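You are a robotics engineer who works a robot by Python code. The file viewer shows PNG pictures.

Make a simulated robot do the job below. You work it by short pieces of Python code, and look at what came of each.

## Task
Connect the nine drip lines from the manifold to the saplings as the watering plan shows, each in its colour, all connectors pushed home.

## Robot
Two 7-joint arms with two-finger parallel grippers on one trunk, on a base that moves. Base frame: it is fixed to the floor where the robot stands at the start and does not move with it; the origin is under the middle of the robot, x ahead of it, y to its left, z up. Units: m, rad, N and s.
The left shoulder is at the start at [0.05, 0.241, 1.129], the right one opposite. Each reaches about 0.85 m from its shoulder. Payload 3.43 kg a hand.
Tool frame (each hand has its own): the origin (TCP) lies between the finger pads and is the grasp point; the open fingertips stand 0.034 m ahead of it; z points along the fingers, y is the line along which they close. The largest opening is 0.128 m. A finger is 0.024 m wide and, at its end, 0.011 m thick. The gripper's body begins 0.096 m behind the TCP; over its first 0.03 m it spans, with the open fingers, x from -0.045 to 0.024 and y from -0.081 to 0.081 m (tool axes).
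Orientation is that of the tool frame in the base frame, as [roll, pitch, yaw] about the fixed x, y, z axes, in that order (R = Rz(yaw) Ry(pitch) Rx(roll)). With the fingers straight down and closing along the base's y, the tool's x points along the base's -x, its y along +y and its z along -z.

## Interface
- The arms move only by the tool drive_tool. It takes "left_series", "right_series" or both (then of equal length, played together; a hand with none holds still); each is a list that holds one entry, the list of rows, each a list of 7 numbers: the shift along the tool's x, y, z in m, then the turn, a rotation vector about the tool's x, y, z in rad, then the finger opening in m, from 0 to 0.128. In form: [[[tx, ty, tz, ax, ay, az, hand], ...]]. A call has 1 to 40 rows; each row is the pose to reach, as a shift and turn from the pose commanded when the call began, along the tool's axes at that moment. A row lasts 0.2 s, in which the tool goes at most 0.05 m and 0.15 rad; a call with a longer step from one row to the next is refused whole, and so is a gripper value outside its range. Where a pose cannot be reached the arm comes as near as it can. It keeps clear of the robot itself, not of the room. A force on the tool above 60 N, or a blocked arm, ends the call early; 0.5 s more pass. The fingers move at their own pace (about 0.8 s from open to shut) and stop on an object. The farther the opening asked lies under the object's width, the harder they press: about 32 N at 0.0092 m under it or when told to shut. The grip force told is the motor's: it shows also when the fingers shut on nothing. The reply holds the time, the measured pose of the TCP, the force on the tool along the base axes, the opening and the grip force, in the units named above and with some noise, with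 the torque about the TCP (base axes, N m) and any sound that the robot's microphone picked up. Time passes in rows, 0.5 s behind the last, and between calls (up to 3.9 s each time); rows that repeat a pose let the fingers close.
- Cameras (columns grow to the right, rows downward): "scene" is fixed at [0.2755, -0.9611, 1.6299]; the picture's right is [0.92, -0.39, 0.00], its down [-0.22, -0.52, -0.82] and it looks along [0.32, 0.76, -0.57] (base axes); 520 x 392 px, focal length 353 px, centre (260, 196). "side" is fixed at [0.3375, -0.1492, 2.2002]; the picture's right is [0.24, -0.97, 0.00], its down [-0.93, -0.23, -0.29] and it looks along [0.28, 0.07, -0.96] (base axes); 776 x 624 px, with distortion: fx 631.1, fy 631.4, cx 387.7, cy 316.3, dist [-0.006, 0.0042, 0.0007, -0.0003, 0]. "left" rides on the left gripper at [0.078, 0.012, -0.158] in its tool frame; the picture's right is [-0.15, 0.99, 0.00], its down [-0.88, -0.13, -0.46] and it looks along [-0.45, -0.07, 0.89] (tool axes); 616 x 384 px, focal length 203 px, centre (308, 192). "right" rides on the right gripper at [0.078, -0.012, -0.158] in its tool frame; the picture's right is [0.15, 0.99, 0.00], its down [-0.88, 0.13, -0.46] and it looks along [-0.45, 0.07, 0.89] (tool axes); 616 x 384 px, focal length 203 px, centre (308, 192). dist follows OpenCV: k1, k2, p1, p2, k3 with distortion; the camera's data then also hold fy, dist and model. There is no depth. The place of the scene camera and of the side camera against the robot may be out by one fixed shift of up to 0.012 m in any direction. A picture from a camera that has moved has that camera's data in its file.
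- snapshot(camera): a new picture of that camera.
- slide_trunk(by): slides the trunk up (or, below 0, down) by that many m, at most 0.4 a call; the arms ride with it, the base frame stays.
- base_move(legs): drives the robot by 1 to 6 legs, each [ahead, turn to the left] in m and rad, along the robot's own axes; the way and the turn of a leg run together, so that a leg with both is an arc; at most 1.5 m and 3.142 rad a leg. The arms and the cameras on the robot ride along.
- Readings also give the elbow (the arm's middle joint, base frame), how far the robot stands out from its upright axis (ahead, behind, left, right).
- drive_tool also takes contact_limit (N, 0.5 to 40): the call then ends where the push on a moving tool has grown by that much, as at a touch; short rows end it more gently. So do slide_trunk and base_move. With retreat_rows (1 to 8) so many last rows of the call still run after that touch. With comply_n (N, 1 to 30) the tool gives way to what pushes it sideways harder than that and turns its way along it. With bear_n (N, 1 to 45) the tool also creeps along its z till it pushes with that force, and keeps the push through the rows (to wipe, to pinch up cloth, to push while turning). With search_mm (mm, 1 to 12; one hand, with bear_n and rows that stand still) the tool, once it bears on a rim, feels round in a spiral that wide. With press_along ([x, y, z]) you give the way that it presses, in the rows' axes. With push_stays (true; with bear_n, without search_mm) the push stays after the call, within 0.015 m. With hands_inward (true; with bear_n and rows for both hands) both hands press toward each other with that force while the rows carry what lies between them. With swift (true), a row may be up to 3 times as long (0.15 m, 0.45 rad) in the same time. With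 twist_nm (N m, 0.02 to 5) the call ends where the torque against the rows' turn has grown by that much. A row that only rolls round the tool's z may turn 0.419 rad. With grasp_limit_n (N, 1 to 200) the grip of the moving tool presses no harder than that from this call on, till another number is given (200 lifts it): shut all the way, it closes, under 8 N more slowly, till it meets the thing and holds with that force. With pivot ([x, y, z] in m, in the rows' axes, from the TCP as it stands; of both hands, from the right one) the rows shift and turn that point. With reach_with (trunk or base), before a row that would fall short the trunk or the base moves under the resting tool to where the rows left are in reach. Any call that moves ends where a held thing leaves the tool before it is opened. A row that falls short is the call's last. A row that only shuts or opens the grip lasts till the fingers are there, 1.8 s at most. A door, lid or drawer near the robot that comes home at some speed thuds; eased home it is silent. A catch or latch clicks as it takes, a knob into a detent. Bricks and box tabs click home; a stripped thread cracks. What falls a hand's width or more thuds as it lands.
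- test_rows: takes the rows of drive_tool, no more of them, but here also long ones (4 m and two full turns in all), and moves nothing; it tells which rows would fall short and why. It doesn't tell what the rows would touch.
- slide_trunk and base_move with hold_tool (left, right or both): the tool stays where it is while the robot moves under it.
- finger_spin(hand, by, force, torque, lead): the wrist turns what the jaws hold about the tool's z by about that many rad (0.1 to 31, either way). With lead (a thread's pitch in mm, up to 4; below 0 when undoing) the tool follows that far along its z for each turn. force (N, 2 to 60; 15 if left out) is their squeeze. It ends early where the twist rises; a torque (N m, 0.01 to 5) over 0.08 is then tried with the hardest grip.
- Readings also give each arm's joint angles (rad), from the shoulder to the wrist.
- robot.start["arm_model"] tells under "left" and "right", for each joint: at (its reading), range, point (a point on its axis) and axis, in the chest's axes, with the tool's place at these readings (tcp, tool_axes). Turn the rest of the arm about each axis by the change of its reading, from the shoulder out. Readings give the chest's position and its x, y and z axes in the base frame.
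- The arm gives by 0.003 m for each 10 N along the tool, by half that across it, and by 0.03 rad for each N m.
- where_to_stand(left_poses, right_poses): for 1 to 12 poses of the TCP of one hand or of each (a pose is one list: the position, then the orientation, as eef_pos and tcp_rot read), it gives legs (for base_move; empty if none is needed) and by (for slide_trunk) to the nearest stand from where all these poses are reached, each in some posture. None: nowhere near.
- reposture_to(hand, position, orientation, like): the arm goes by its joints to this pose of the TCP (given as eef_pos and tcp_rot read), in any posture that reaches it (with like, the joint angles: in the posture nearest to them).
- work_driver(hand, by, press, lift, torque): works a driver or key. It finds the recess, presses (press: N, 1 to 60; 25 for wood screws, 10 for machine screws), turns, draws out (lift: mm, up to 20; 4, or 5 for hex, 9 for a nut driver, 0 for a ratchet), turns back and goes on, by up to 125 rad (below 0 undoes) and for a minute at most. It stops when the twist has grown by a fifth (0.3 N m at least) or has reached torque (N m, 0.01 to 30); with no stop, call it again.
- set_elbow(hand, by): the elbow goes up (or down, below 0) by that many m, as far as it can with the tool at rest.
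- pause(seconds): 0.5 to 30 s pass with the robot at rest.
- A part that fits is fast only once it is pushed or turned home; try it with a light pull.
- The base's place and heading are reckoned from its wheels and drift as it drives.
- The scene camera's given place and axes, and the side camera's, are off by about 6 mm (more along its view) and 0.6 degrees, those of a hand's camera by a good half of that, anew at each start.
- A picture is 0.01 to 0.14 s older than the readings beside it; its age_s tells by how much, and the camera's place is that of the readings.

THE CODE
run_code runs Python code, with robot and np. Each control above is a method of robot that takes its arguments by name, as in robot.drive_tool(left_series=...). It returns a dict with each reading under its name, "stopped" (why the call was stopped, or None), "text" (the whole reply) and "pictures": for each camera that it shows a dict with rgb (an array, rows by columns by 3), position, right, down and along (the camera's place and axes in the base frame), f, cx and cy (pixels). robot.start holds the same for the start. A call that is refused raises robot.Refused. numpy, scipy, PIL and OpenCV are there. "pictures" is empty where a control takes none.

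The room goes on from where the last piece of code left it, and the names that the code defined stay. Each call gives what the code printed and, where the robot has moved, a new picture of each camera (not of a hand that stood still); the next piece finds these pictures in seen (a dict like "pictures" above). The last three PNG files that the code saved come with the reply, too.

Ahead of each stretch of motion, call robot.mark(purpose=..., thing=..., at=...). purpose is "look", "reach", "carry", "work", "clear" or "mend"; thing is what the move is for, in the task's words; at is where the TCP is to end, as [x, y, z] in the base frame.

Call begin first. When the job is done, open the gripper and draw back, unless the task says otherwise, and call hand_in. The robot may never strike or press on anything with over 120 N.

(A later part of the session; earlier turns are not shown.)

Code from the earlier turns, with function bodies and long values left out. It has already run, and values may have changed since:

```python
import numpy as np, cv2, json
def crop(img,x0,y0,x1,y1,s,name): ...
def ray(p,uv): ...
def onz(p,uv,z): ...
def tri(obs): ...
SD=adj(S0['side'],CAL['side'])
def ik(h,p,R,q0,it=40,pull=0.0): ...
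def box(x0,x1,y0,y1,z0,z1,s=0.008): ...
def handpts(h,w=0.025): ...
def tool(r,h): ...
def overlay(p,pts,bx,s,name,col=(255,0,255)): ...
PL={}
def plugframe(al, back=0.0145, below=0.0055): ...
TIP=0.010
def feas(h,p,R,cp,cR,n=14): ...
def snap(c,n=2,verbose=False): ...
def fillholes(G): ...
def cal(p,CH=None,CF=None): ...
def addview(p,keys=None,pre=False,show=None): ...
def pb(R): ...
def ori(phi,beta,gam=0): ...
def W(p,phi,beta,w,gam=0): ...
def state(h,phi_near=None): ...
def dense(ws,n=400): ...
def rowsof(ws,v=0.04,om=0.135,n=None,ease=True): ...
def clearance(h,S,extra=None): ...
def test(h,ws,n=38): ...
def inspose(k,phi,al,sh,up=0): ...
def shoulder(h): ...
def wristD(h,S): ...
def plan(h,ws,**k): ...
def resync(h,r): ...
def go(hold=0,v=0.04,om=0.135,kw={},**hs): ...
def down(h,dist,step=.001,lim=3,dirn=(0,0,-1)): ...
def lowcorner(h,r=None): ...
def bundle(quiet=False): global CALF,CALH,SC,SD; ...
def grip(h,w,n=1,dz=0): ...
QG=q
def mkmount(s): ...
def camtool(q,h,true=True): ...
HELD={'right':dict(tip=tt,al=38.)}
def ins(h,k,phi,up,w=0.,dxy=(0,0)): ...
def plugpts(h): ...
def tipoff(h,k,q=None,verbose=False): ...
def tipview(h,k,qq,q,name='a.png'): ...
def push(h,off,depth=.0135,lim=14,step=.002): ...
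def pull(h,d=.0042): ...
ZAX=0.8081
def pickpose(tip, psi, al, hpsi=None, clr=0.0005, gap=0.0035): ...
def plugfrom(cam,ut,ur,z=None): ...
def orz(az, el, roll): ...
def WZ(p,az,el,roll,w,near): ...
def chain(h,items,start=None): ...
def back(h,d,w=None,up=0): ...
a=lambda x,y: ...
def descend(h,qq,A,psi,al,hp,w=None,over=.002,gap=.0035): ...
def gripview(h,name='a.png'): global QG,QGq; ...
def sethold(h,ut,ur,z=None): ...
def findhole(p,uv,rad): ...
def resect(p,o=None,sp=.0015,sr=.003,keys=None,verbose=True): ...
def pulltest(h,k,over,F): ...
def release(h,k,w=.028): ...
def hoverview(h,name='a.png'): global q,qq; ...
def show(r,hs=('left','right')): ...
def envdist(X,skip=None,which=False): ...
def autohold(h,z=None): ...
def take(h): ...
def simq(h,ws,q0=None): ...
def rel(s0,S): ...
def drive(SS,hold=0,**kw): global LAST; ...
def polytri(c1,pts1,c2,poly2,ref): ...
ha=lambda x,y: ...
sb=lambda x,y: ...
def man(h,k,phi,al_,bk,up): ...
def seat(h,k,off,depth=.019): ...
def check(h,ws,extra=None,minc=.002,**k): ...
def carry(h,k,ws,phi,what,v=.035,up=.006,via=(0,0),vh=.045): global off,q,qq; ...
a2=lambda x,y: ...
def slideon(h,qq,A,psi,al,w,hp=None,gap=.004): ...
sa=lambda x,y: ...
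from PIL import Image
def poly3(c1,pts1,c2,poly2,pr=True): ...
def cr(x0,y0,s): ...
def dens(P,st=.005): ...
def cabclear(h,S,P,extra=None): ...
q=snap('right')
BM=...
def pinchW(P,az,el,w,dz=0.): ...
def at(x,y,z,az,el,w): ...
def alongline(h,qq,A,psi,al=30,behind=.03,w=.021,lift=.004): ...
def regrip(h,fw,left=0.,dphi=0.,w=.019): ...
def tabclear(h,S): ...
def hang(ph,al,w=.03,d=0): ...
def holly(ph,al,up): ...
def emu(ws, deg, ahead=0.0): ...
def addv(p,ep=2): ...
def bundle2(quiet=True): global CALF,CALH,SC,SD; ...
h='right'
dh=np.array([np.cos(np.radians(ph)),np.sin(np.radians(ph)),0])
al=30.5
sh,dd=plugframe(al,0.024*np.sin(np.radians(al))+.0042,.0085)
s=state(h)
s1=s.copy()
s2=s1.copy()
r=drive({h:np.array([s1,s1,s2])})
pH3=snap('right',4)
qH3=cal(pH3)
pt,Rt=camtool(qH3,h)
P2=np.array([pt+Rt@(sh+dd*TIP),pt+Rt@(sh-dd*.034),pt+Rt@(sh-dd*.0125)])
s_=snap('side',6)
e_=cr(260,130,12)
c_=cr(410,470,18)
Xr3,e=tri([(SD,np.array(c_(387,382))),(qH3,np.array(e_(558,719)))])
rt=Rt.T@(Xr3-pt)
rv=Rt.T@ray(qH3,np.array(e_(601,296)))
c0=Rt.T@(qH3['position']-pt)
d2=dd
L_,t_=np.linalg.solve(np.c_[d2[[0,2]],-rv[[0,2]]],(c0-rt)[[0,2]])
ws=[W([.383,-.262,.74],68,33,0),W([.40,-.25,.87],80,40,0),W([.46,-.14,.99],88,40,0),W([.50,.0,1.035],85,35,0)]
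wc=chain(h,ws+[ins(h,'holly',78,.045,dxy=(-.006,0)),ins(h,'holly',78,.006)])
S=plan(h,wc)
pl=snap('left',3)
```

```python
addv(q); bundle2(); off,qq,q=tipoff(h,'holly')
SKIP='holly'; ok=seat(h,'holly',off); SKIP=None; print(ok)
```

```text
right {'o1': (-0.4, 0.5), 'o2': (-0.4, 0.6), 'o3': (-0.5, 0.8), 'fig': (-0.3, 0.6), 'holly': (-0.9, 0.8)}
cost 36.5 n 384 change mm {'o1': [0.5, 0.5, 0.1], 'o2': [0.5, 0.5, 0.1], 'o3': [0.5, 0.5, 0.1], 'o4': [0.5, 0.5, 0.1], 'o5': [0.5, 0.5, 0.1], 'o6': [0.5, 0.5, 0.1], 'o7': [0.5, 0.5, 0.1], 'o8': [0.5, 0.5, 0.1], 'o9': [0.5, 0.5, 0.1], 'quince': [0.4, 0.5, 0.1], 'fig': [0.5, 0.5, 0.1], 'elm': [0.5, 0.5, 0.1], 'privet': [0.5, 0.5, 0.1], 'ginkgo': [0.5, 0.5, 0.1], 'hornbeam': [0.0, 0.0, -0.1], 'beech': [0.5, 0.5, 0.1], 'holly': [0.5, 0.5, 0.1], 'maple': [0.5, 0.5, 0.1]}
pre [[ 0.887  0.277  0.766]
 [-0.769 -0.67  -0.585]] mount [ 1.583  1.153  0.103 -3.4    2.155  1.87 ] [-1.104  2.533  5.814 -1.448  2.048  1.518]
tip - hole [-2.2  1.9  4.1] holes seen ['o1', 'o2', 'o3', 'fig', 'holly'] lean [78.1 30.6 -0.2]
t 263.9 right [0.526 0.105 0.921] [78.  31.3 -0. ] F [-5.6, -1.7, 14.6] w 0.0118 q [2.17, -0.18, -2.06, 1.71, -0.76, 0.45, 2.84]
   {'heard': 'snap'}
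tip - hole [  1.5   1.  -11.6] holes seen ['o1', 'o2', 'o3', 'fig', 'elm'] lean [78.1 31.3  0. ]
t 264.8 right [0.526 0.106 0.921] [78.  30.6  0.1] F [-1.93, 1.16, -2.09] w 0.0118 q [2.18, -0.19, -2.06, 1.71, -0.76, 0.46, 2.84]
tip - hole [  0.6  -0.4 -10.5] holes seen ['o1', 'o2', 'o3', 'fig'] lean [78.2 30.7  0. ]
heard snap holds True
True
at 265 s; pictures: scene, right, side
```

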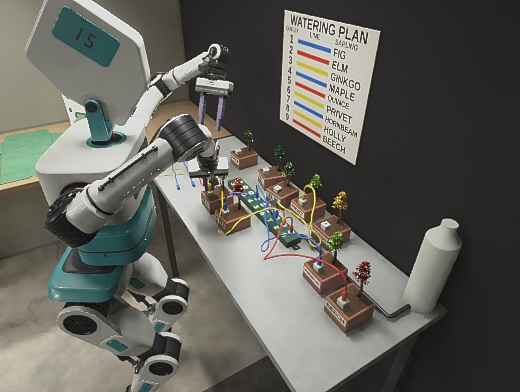

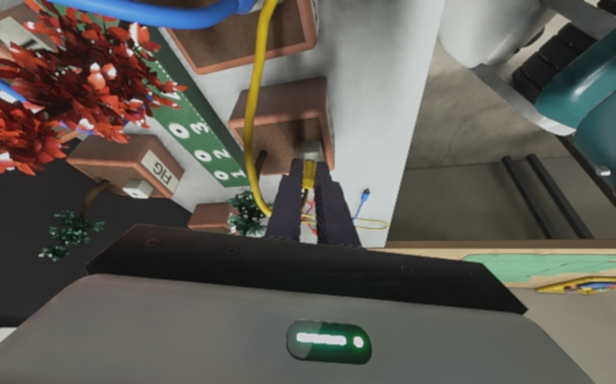

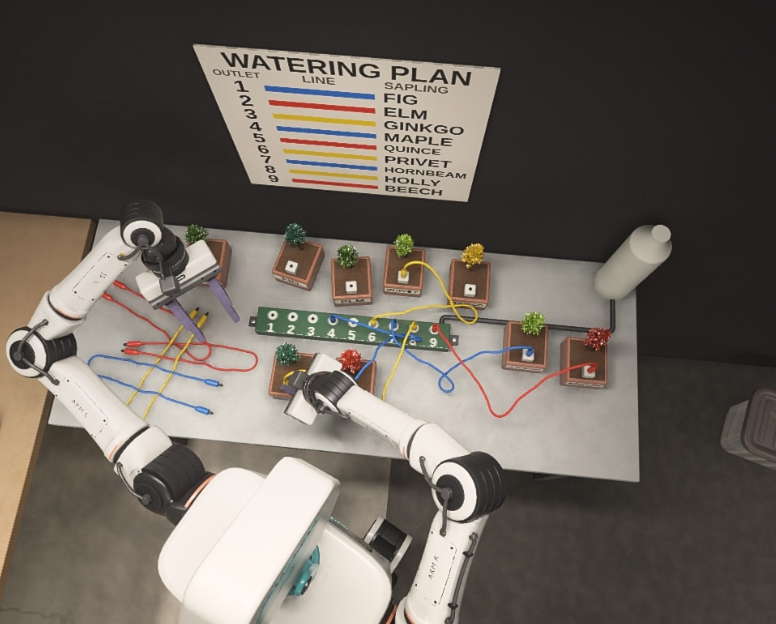

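```python
h='right'; b=back(h,.03,w=.024,up=.005)
wr=chain(h,[b,W([.50,.03,1.05],80,36,.024),W([.46,-.16,1.07],78,44,.03),W([.42,-.36,1.04],68,50,.04)])
SKIP='holly'; ok1=check(h,wr); SKIP=None; print(min(cabclear(h,plan(h,wr),BM)))
A,psi=PL['Bl1']; p,R,sh,dd=pickpose(A,psi,30); t=W(p+[0,.012,.03],psi-180,-60,.028)
wl=chain('left',[W([.53,.33,.98],80,-45,.04),t]); ok2=check('left',wl); print(np.round(simq('left',wl)[-1],2))
if ok1 and ok2:
    release('right','holly',w=.024); robot.mark(purpose='reach',thing='blue line connector (left hand), right hand drawing clear',at=p.tolist())
    go(right=wr,left=wl); h='left'; hoverview(h); Image.fromarray(q['rgb']).resize((1232,768),Image.LANCZOS).save('b.png')
```

```text
right rows 16 wristD [0.333, 0.427] clear (0.0128, 'c_holly', 0) | every row is in reach
(71, 'body')
left rows 11 wristD [0.381, 0.419] clear (0.1164, 'c_holly', 0) | left hand would fall short: row 3, 4, 5 (row 3: joint 1, 6 at its end (1 is at the shoulder); short by 0.019 m and 0.087 rad; another posture of the arm reaches the last pose; with reach_with the robot looks for a place from which the rows are in reach)
[ 2.02  2.33 -2.12  1.8  -0.88  1.58 -1.72  0.  ]
at 265 s; pictures: scene, side
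```

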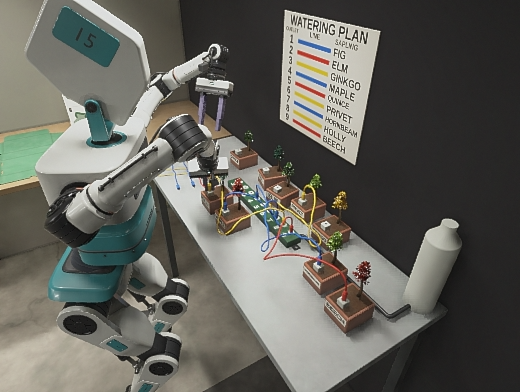

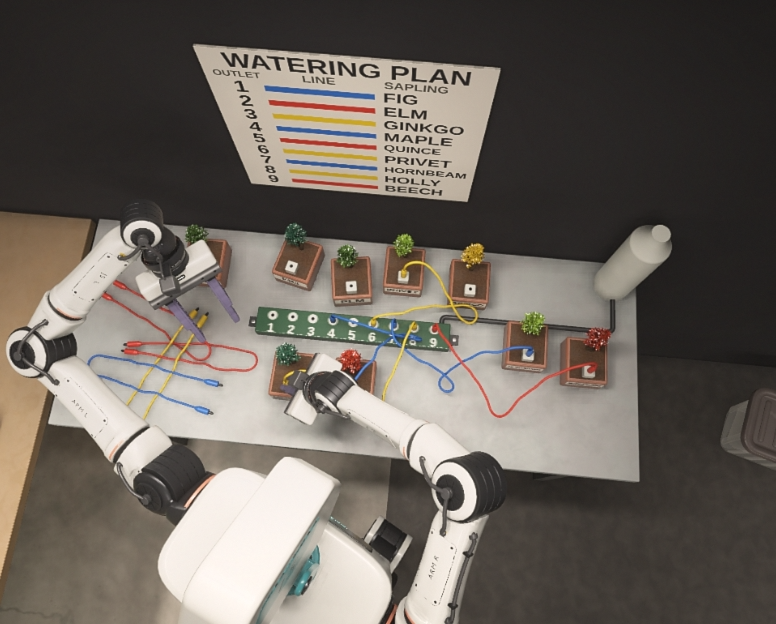

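```python
wl=chain('left',[W([.55,.285,1.0],72,-25,.045),W([.515,.325,.91],86,-42,.034),t]); ok2=check('left',wl)
if ok1 and ok2:
    release('right','holly',w=.024); robot.mark(purpose='reach',thing='blue line connector (left hand), right hand drawing clear',at=p.tolist())
    go(right=wr,left=wl); h='left'; hoverview(h); Image.fromarray(q['rgb']).resize((1232,768),Image.LANCZOS).save('b.png')
```

```text
left rows 11 wristD [0.332, 0.413] clear (0.0892, 'c_holly', 1) | every row is in reach
released 0.0236 [-0.5, 0.6, -0.8] None
t 269.7 right [ 0.421 -0.359  1.04 ] [68.  50.1 -0.2] F [0.2, 0.3, -0.4] w 0.0395 q [2.31, 1.52, -2.09, 1.95, -0.68, 1.34, 2.03]
t 269.7 left [0.502 0.34  0.859] [ 89.1 -59.9  -0.7] F [0.3, 0.3, 0.1] w 0.0289 q [2.05, 2.35, -2.12, 1.81, -0.9, 1.59, -1.71]
holes ['o1', 'o2', 'o3', 'o5', 'fig', 'elm']
at 270 s; pictures: scene, right, left, side, a.png, b.png
```

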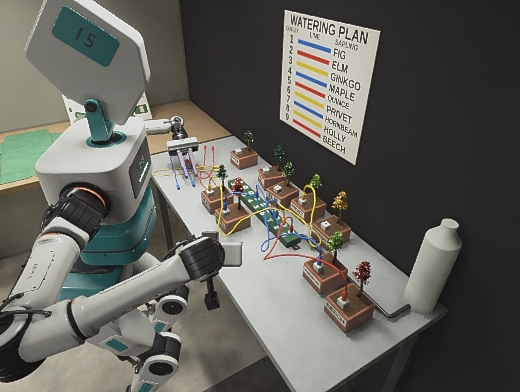

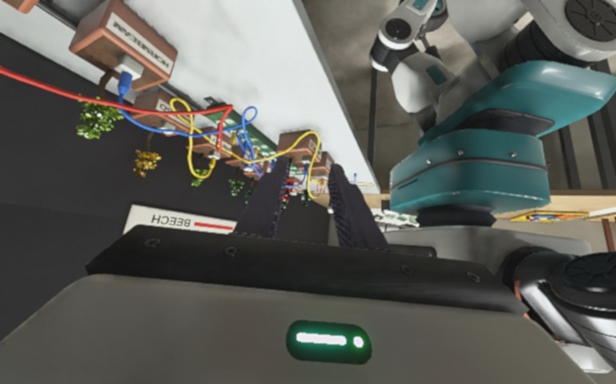

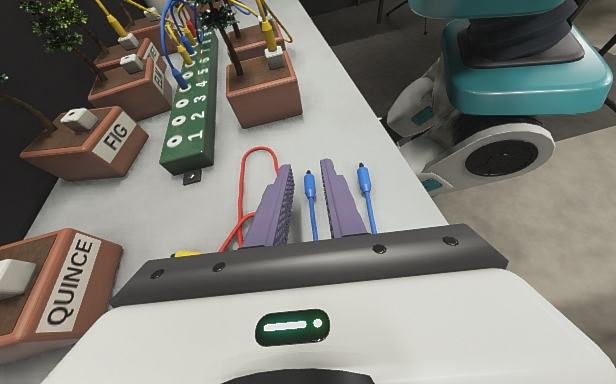

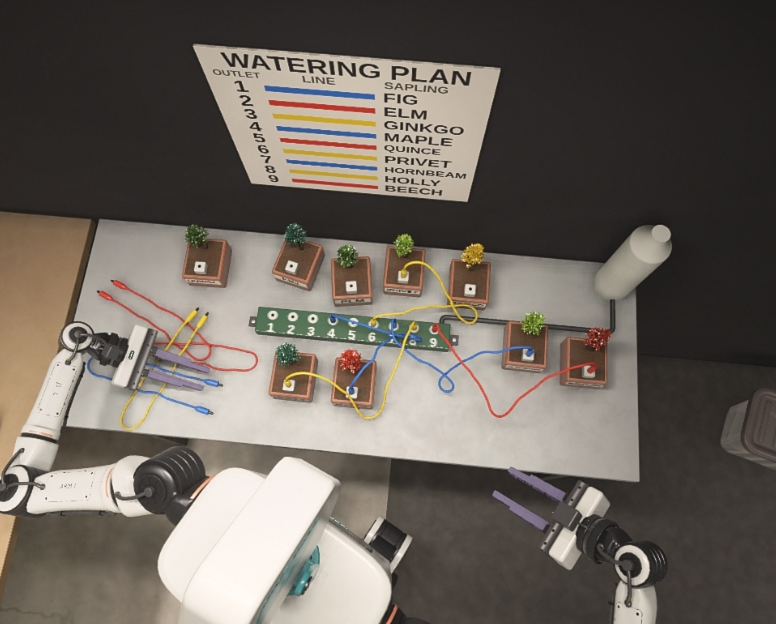

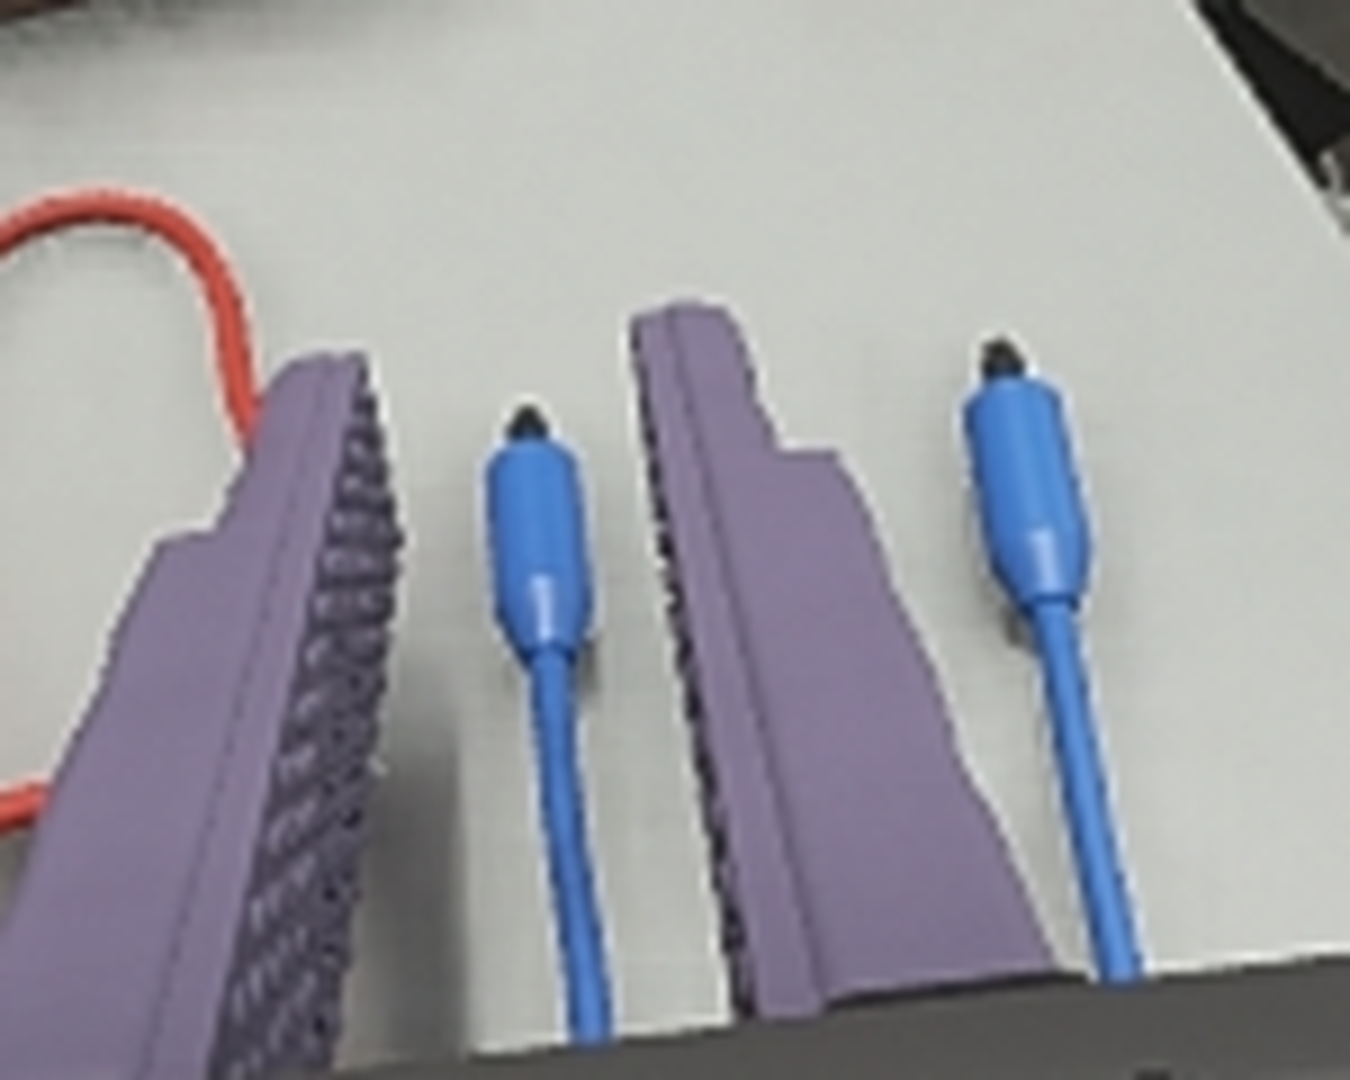

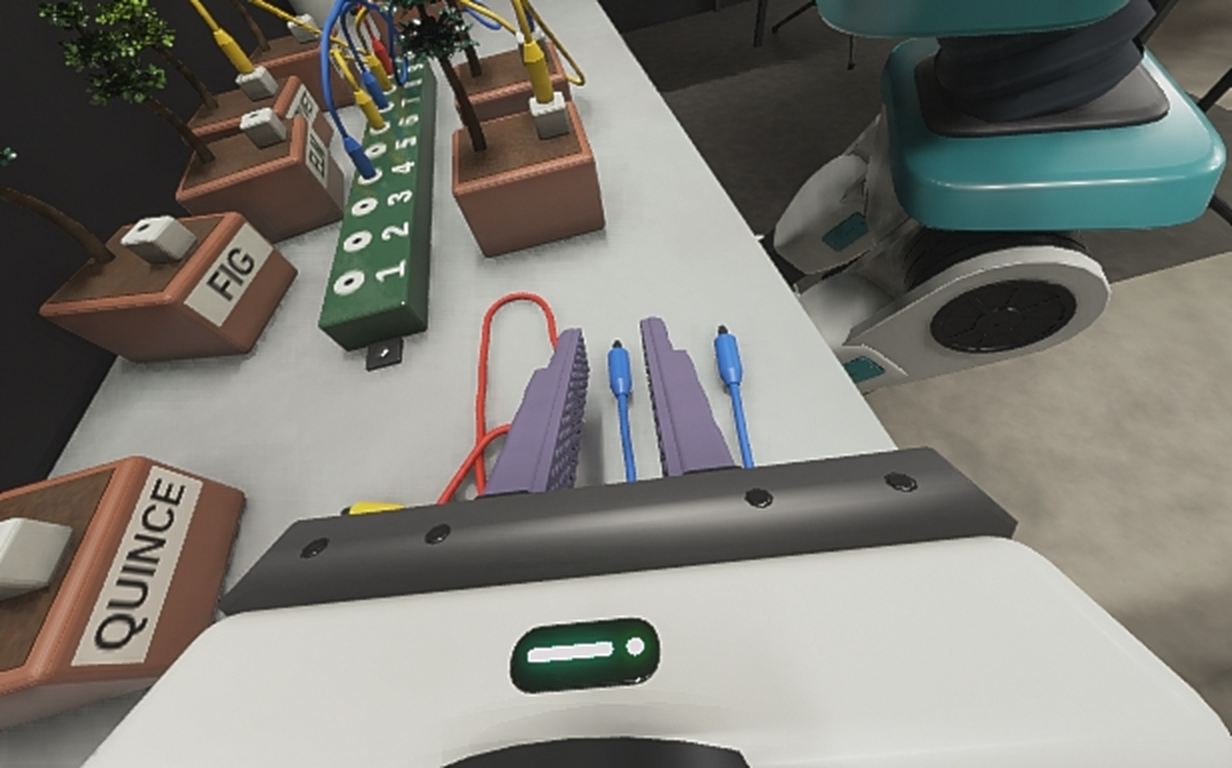

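```python
addv(q); bundle2(); qq,_,o=resect(q)
A,psi=plugfrom(qq,a(527,405),a(548,648)); print(PL['Bl1'])
r=descend(h,qq,A,psi,30,psi,w=.024)
if r is not None: print(take(h))
```

```text
left {'o1': (-0.6, -0.3), 'o2': (-0.5, -0.4), 'o3': (-0.5, -0.4), 'o5': (-0.3, -0.5), 'fig': (-0.8, -0.6), 'elm': (-0.5, -0.6)}
cost 37.2 n 402 change mm {'o1': [0.1, 0.1, -0.0], 'o2': [0.1, 0.1, -0.0], 'o3': [0.1, 0.1, -0.0], 'o4': [0.1, 0.1, -0.0], 'o5': [0.1, 0.1, -0.0], 'o6': [0.1, 0.1, -0.0], 'o7': [0.0, 0.1, -0.0], 'o8': [0.0, 0.1, -0.0], 'o9': [0.0, 0.1, -0.0], 'quince': [0.2, -0.0, -0.0], 'fig': [0.1, 0.0, -0.0], 'elm': [0.1, 0.0, -0.0], 'privet': [0.0, 0.0, -0.0], 'ginkgo': [-0.0, 0.0, -0.0], 'hornbeam': [0.0, 0.0, -0.0], 'beech': [-0.1, 0.1, -0.0], 'holly': [0.1, 0.1, -0.0], 'maple': [0.1, 0.1, -0.0]}
pre [[ 0.894  0.479  0.458]
 [-0.723 -0.446 -0.988]] mount [ 1.687  1.156  0.326 -3.561  2.039  1.695] [-1.076  2.531  5.862 -1.458  2.033  1.53 ]
left before {'o1': (-0.4, -0.3), 'o2': (-0.3, -0.3), 'o3': (-0.3, -0.3), 'o5': (-0.2, -0.4), 'fig': (-0.5, -0.5), 'elm': (-0.3, -0.4)} 
 d [-0.    -0.    -0.     0.     0.001  0.   ] rms after 0.02
plug [0.502 0.281 0.808] -90.7 len 0.0401
(array([0.503, 0.28 , 0.808]), np.float64(-90.11474381047033))
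target [0.502 0.33  0.828] shift [ -0.4 -11.  -29.9] clear (0.1209, 'manifold', 0)
t 272.0 left [0.504 0.329 0.828] [ 88.6 -59.9  -0.7] F [-0.6, 0.5, 1.7] w 0.0247 q [2.08, 2.33, -2.23, 1.78, -0.93, 1.53, -1.77]
t 272.9 left [0.504 0.329 0.828] [ 89.2 -59.9  -0.2] F [0.68, 0.4, 1.99] w 0.0111 q [2.08, 2.33, -2.23, 1.78, -0.92, 1.53, -1.76]
C1 [0.504 0.307 0.8  ] [ 89.1 -60.   -0.2] ['o1', 'o2', 'o3', 'o5', 'fig', 'elm']
tip [0.007 0.001 0.052] planned [0.007 0.    0.053] al 30.0 gap 0.0029
True
at 273 s; pictures: scene, left, side, g.png
```

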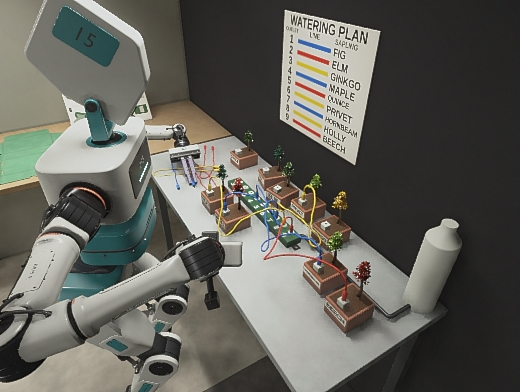

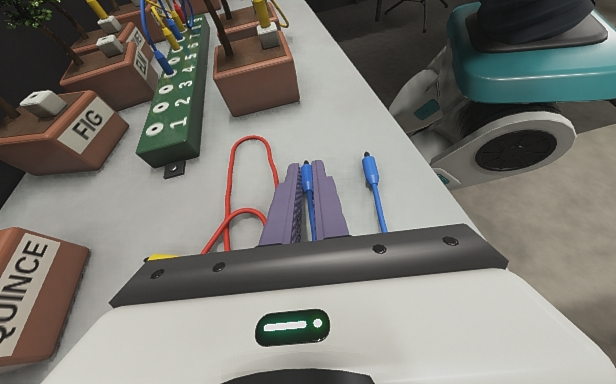

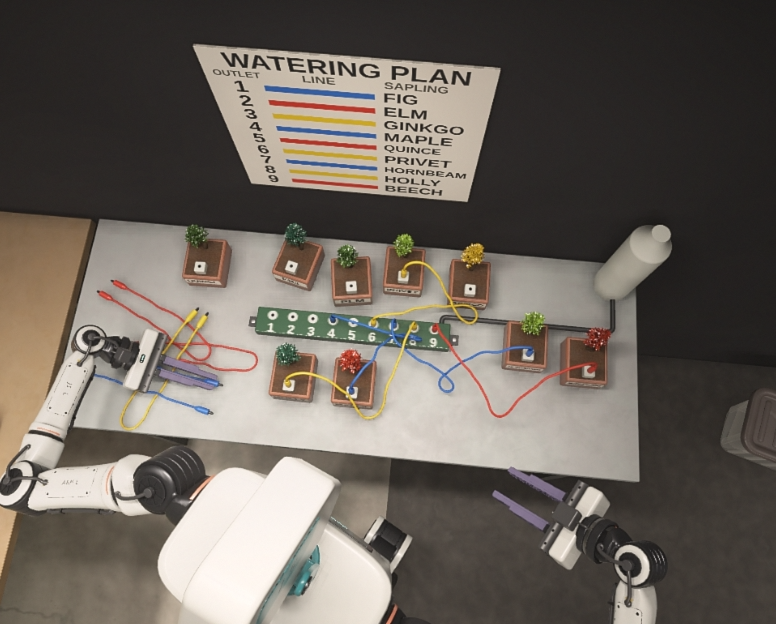

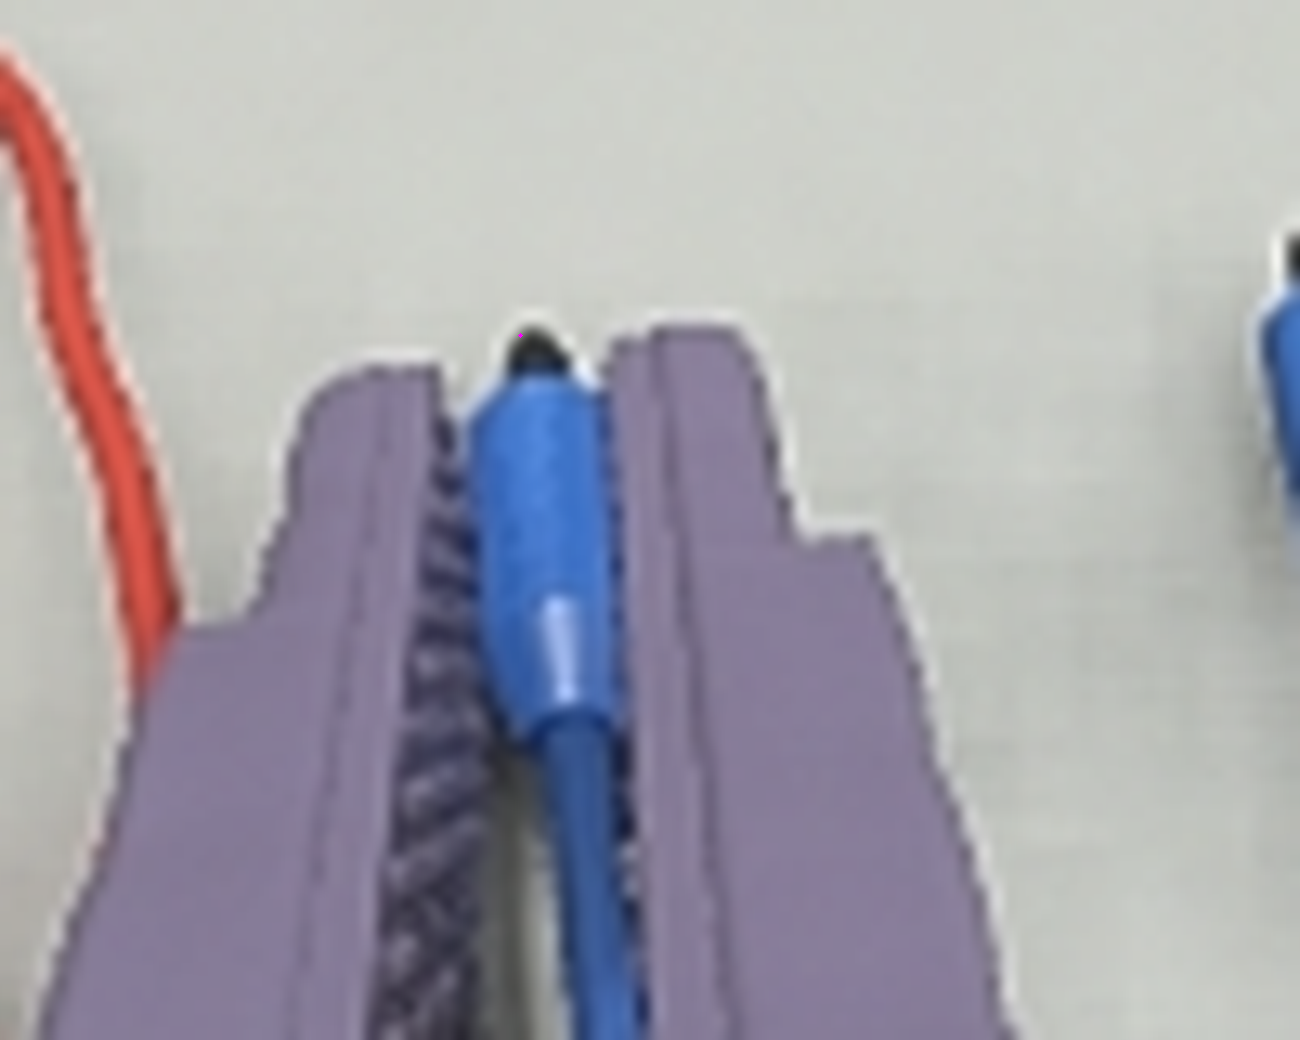

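```python
np.set_printoptions(precision=4,suppress=True,linewidth=160)
plugfrom(qq,a(1000,338),a(1050,600))
s=snap('side',6); crop(s['rgb'],185,365,235,420,22,'c.png'); crop(QG['rgb'],285,140,395,220,12,'a.png')
```

```text
plug [0.4373 0.2818 0.8076] -94.7 len 0.0428
at 273 s; pictures: c.png, a.png
```

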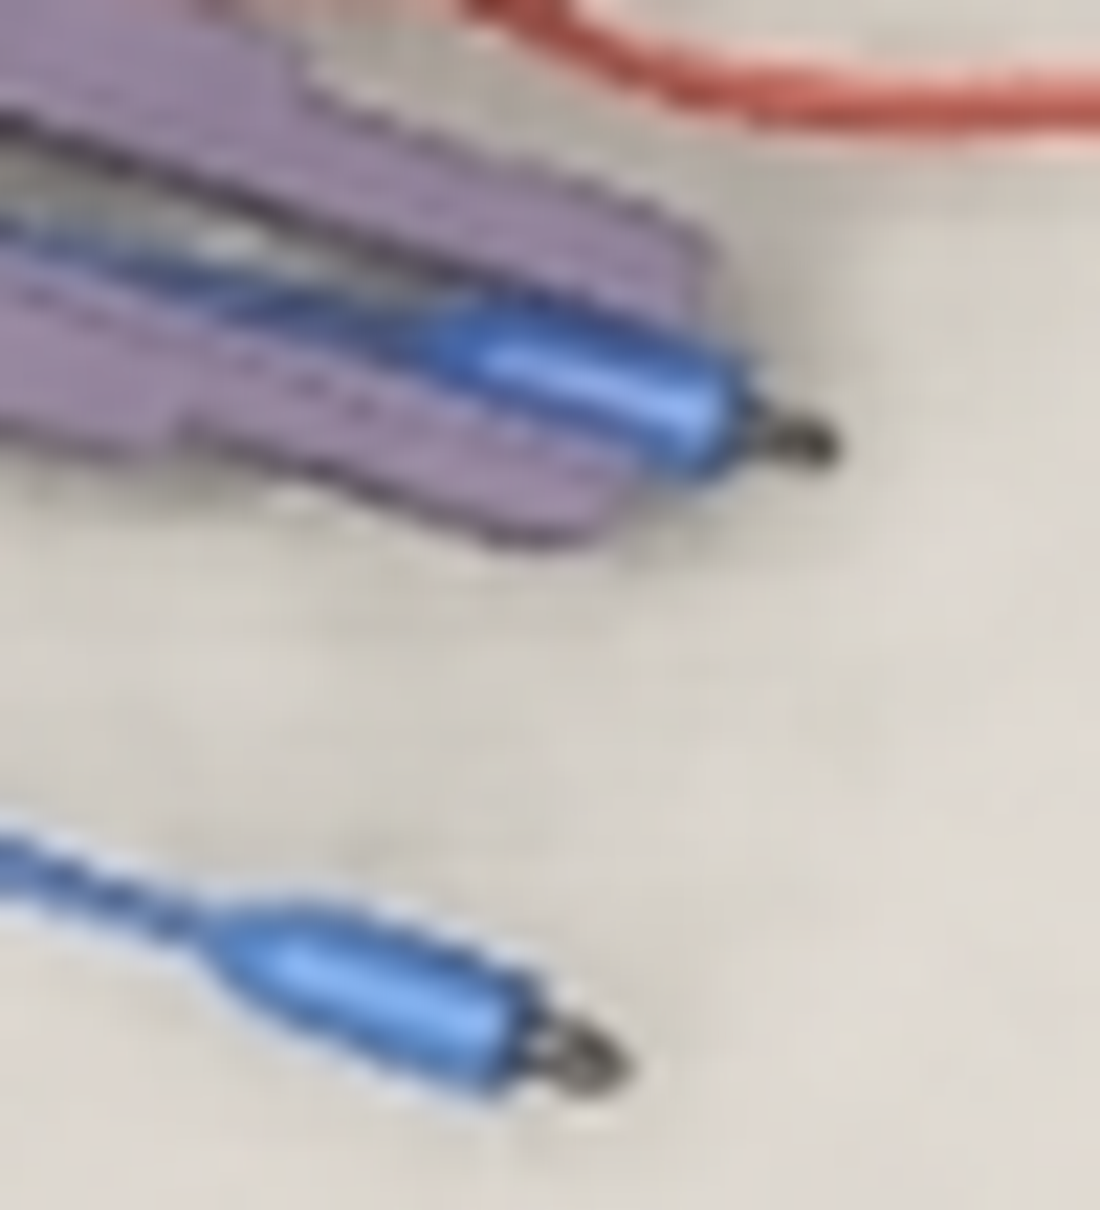

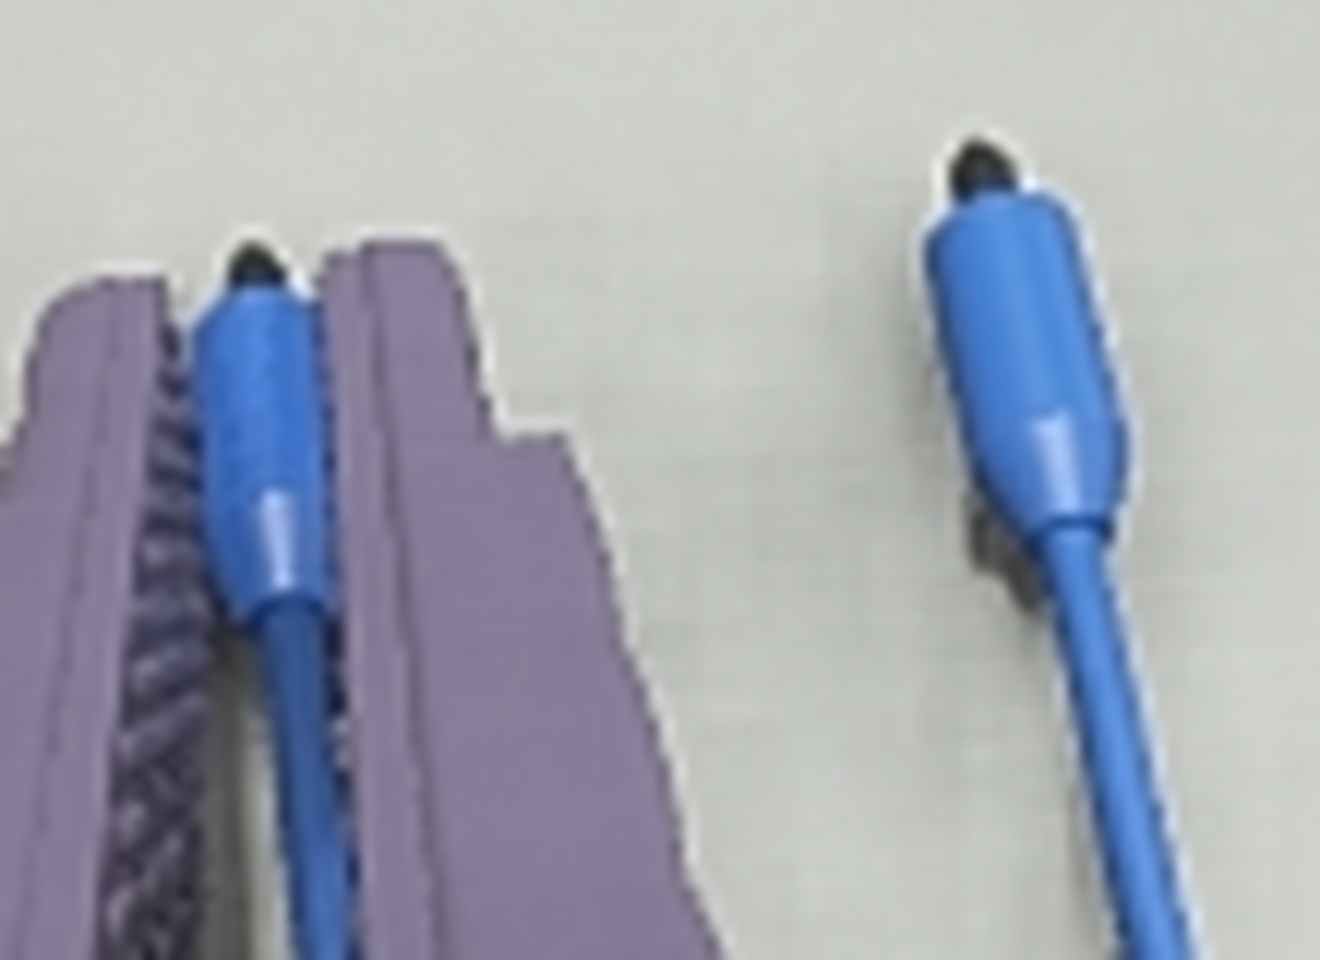

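```python
c_=cr(185,365,22); e_=cr(285,140,12)
for nm,(st,sr,ht,hr) in dict(held=((843,452),(415,340),(253,244),(292,612)),other=((632,1070),(205,930),(975,140),(1072,531))).items():
    T_,e1=tri([(SD,np.array(c_(*st))),(QGq,np.array(e_(*ht)))]); R_,e2=tri([(SD,np.array(c_(*sr))),(QGq,np.array(e_(*hr)))]); d=T_-R_
    print(nm,T_,R_,np.round(e1,1).ravel(),np.round(e2,1).ravel(),'len',np.linalg.norm(d),'pitch',np.degrees(np.arcsin(d[2]/np.linalg.norm(d))))
    plugfrom(QGq,e_(*ht),e_(*hr)); plugfrom(SD,c_(*st),c_(*sr))
```

```text
held [0.5024 0.2797 0.806 ] [0.5022 0.3238 0.8118] [-0.   0.  -0.1  0. ] [-0.   0.1 -0.2  0. ] len 0.04441682896752484 pitch -7.575455537962603
plug [0.5022 0.2812 0.8076] -90.0 len 0.0408
plug [0.5023 0.2792 0.8076] -90.4 len 0.0455
other [0.4375 0.2806 0.8062] [0.4407 0.3254 0.8099] [-0.1  0.1 -0.2 -0. ] [ 0.1 -0.1  0.2  0. ] len 0.04507647601156512 pitch -4.693157219176886
plug [0.4377 0.2819 0.8076] -93.9 len 0.043
plug [0.4376 0.2801 0.8076] -93.7 len 0.0458
at 273 s; pictures: none, as the robot has not moved
```

```python
def pitchhold(h,ut,ur,L0=.0438):
    # pitch of the held plug from its apparent length; the nose rim rests on the table
    pt,Rt=camtool(QGq,h)
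    for pc in np.arange(-4,14,.25):
        sn=np.sin(np.radians(pc)); tw=onz(QGq,ut,ZAX-.0005-.010*max(sn,0)-(.035*sn if sn<0 else 0)); rw=onz(QGq,ur,ZAX+.001+.034*max(sn,0)+(.009*sn if sn<0 else 0))
        if np.linalg.norm(tw-rw)>=L0: break
    al=90+pb(Rt)[1]-pc; tt=Rt.T@(tw-pt); dd=np.array([np.sin(np.radians(al)),0,np.cos(np.radians(al))]); d=Rt.T@(tw-rw)
    print('pitch',pc,'al',round(al,1),'tip',tt,'yaw',round(np.degrees(np.arcsin(d[1]/np.linalg.norm(d))),1),'gap',round((tt-np.array([.012,0,.034]))@dd-TIP,4)); HELD[h]=dict(tip=tt,al=al)
pitchhold(h,e_(253,244),e_(292,612))
ws=[((0.512,0.325,0.86),-90,33,-5,0.),((0.555,0.30,0.925),-87,46,-60,0.),((0.62,0.27,0.955),-82,58,-125,0.)]
SKIP='o1'
for ph in(-60,-72,-85):
    wc=chain(h,ws+[ins(h,'o1',ph,.045),ins(h,'o1',ph,.006)]); check(h,wc,extra=plugpts(h)); print(np.round(simq(h,wc)[-1],2))
SKIP=None
```

```text
pitch 5.0 al 25.0 tip [0.0069 0.0012 0.0535] yaw -1.0 gap 0.0055
left rows 31 wristD [0.338, 0.405] clear (0.062, 'c_holly', 29) | every row is in reach
[ 1.2   1.64 -1.27  2.09 -1.46  1.07  2.86  0.  ]
left rows 30 wristD [0.338, 0.405] clear (0.0678, 'p_fig', 28) | every row is in reach
[ 1.21  1.61 -1.27  2.   -1.35  1.13  2.56  0.  ]
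left rows 28 wristD [0.338, 0.405] clear (0.0687, 'p_fig', 26) | every row is in reach
[ 1.23  1.55 -1.27  1.89 -1.27  1.23  2.28  0.  ]
at 273 s; pictures: scene, side
```

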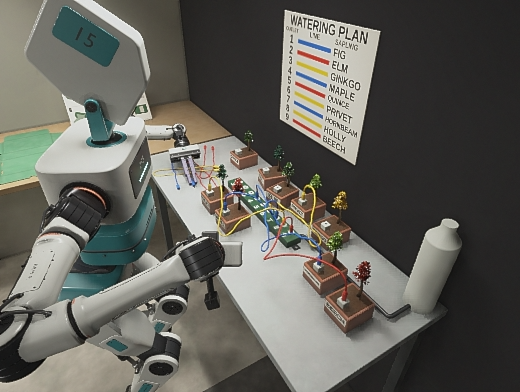

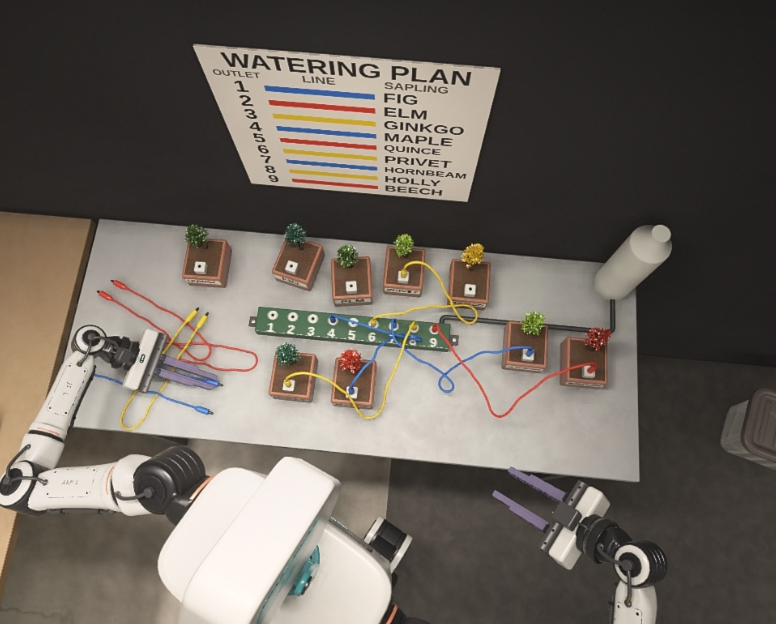

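```python
SKIP='o1'; print(carry(h,'o1',ws,-76,'blue line')); SKIP=None
```

```text
left rows 30 wristD [0.338, 0.405] clear (0.0659, 'p_fig', 28) | every row is in reach
left rows 29 wristD [0.338, 0.405] clear (0.068, 'p_fig', 27) | every row is in reach
t 279.1 left [0.6758 0.2275 0.8903] [-76.4  25.    0.4] F [0.4, -0.1, -0.6] w 0.0112 q [1.3, 1.59, -1.34, 1.97, -1.32, 1.17, 2.48]
tip - hole [-1.9 -1.1  8. ] holes seen ['o1', 'fig'] lean [-76.4  25.    0.4]
True
at 280 s; pictures: scene, left, side, a.png
```

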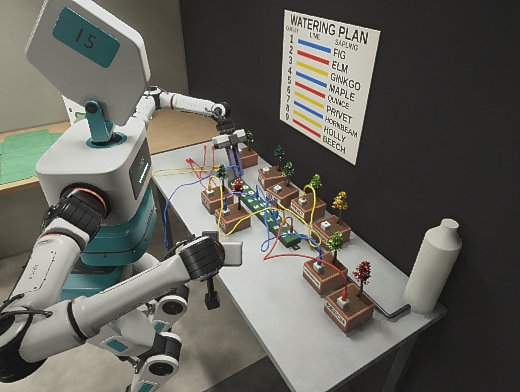

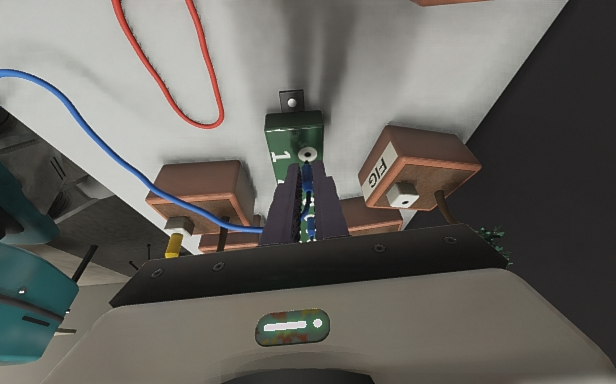

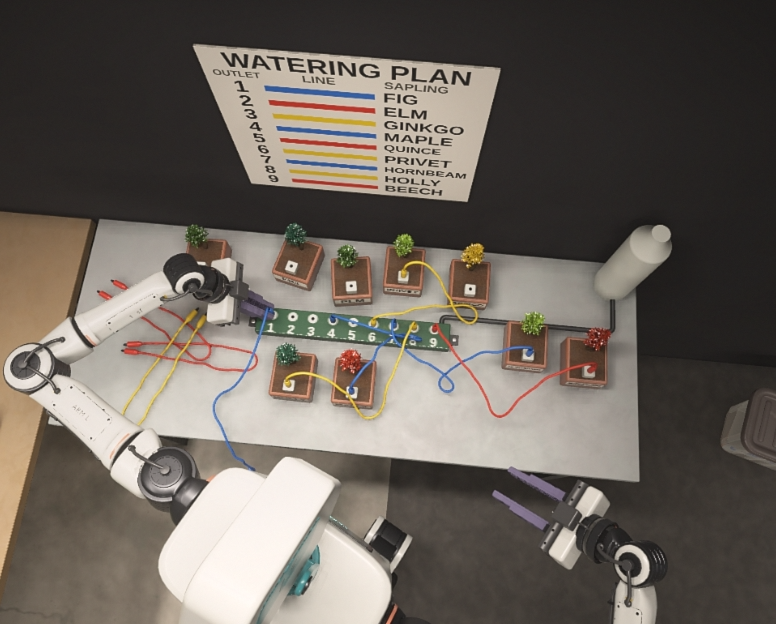

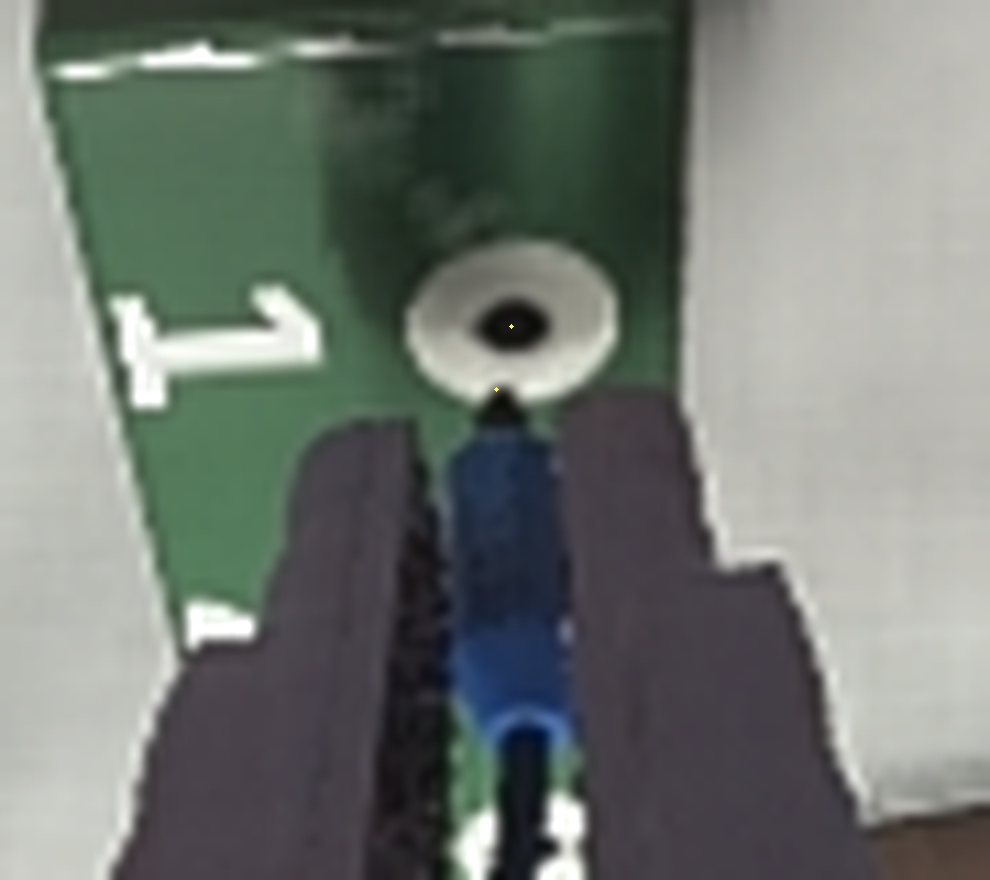

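```python
addv(q)
s2=snap('scene',6); crop(s2['rgb'],140,160,230,270,10,'d.png'); pR=snap('right',4); qR,_,o=resect(pR,verbose=False); crop(pR['rgb'],320,110,420,210,11,'b.png'); s=snap('side',4); crop(s['rgb'],190,300,300,490,6,'c.png')
```

```text
left {'o1': (1.7, 0.7), 'fig': (0.7, 0.5)}
at 281 s; pictures: d.png, b.png, c.png
```

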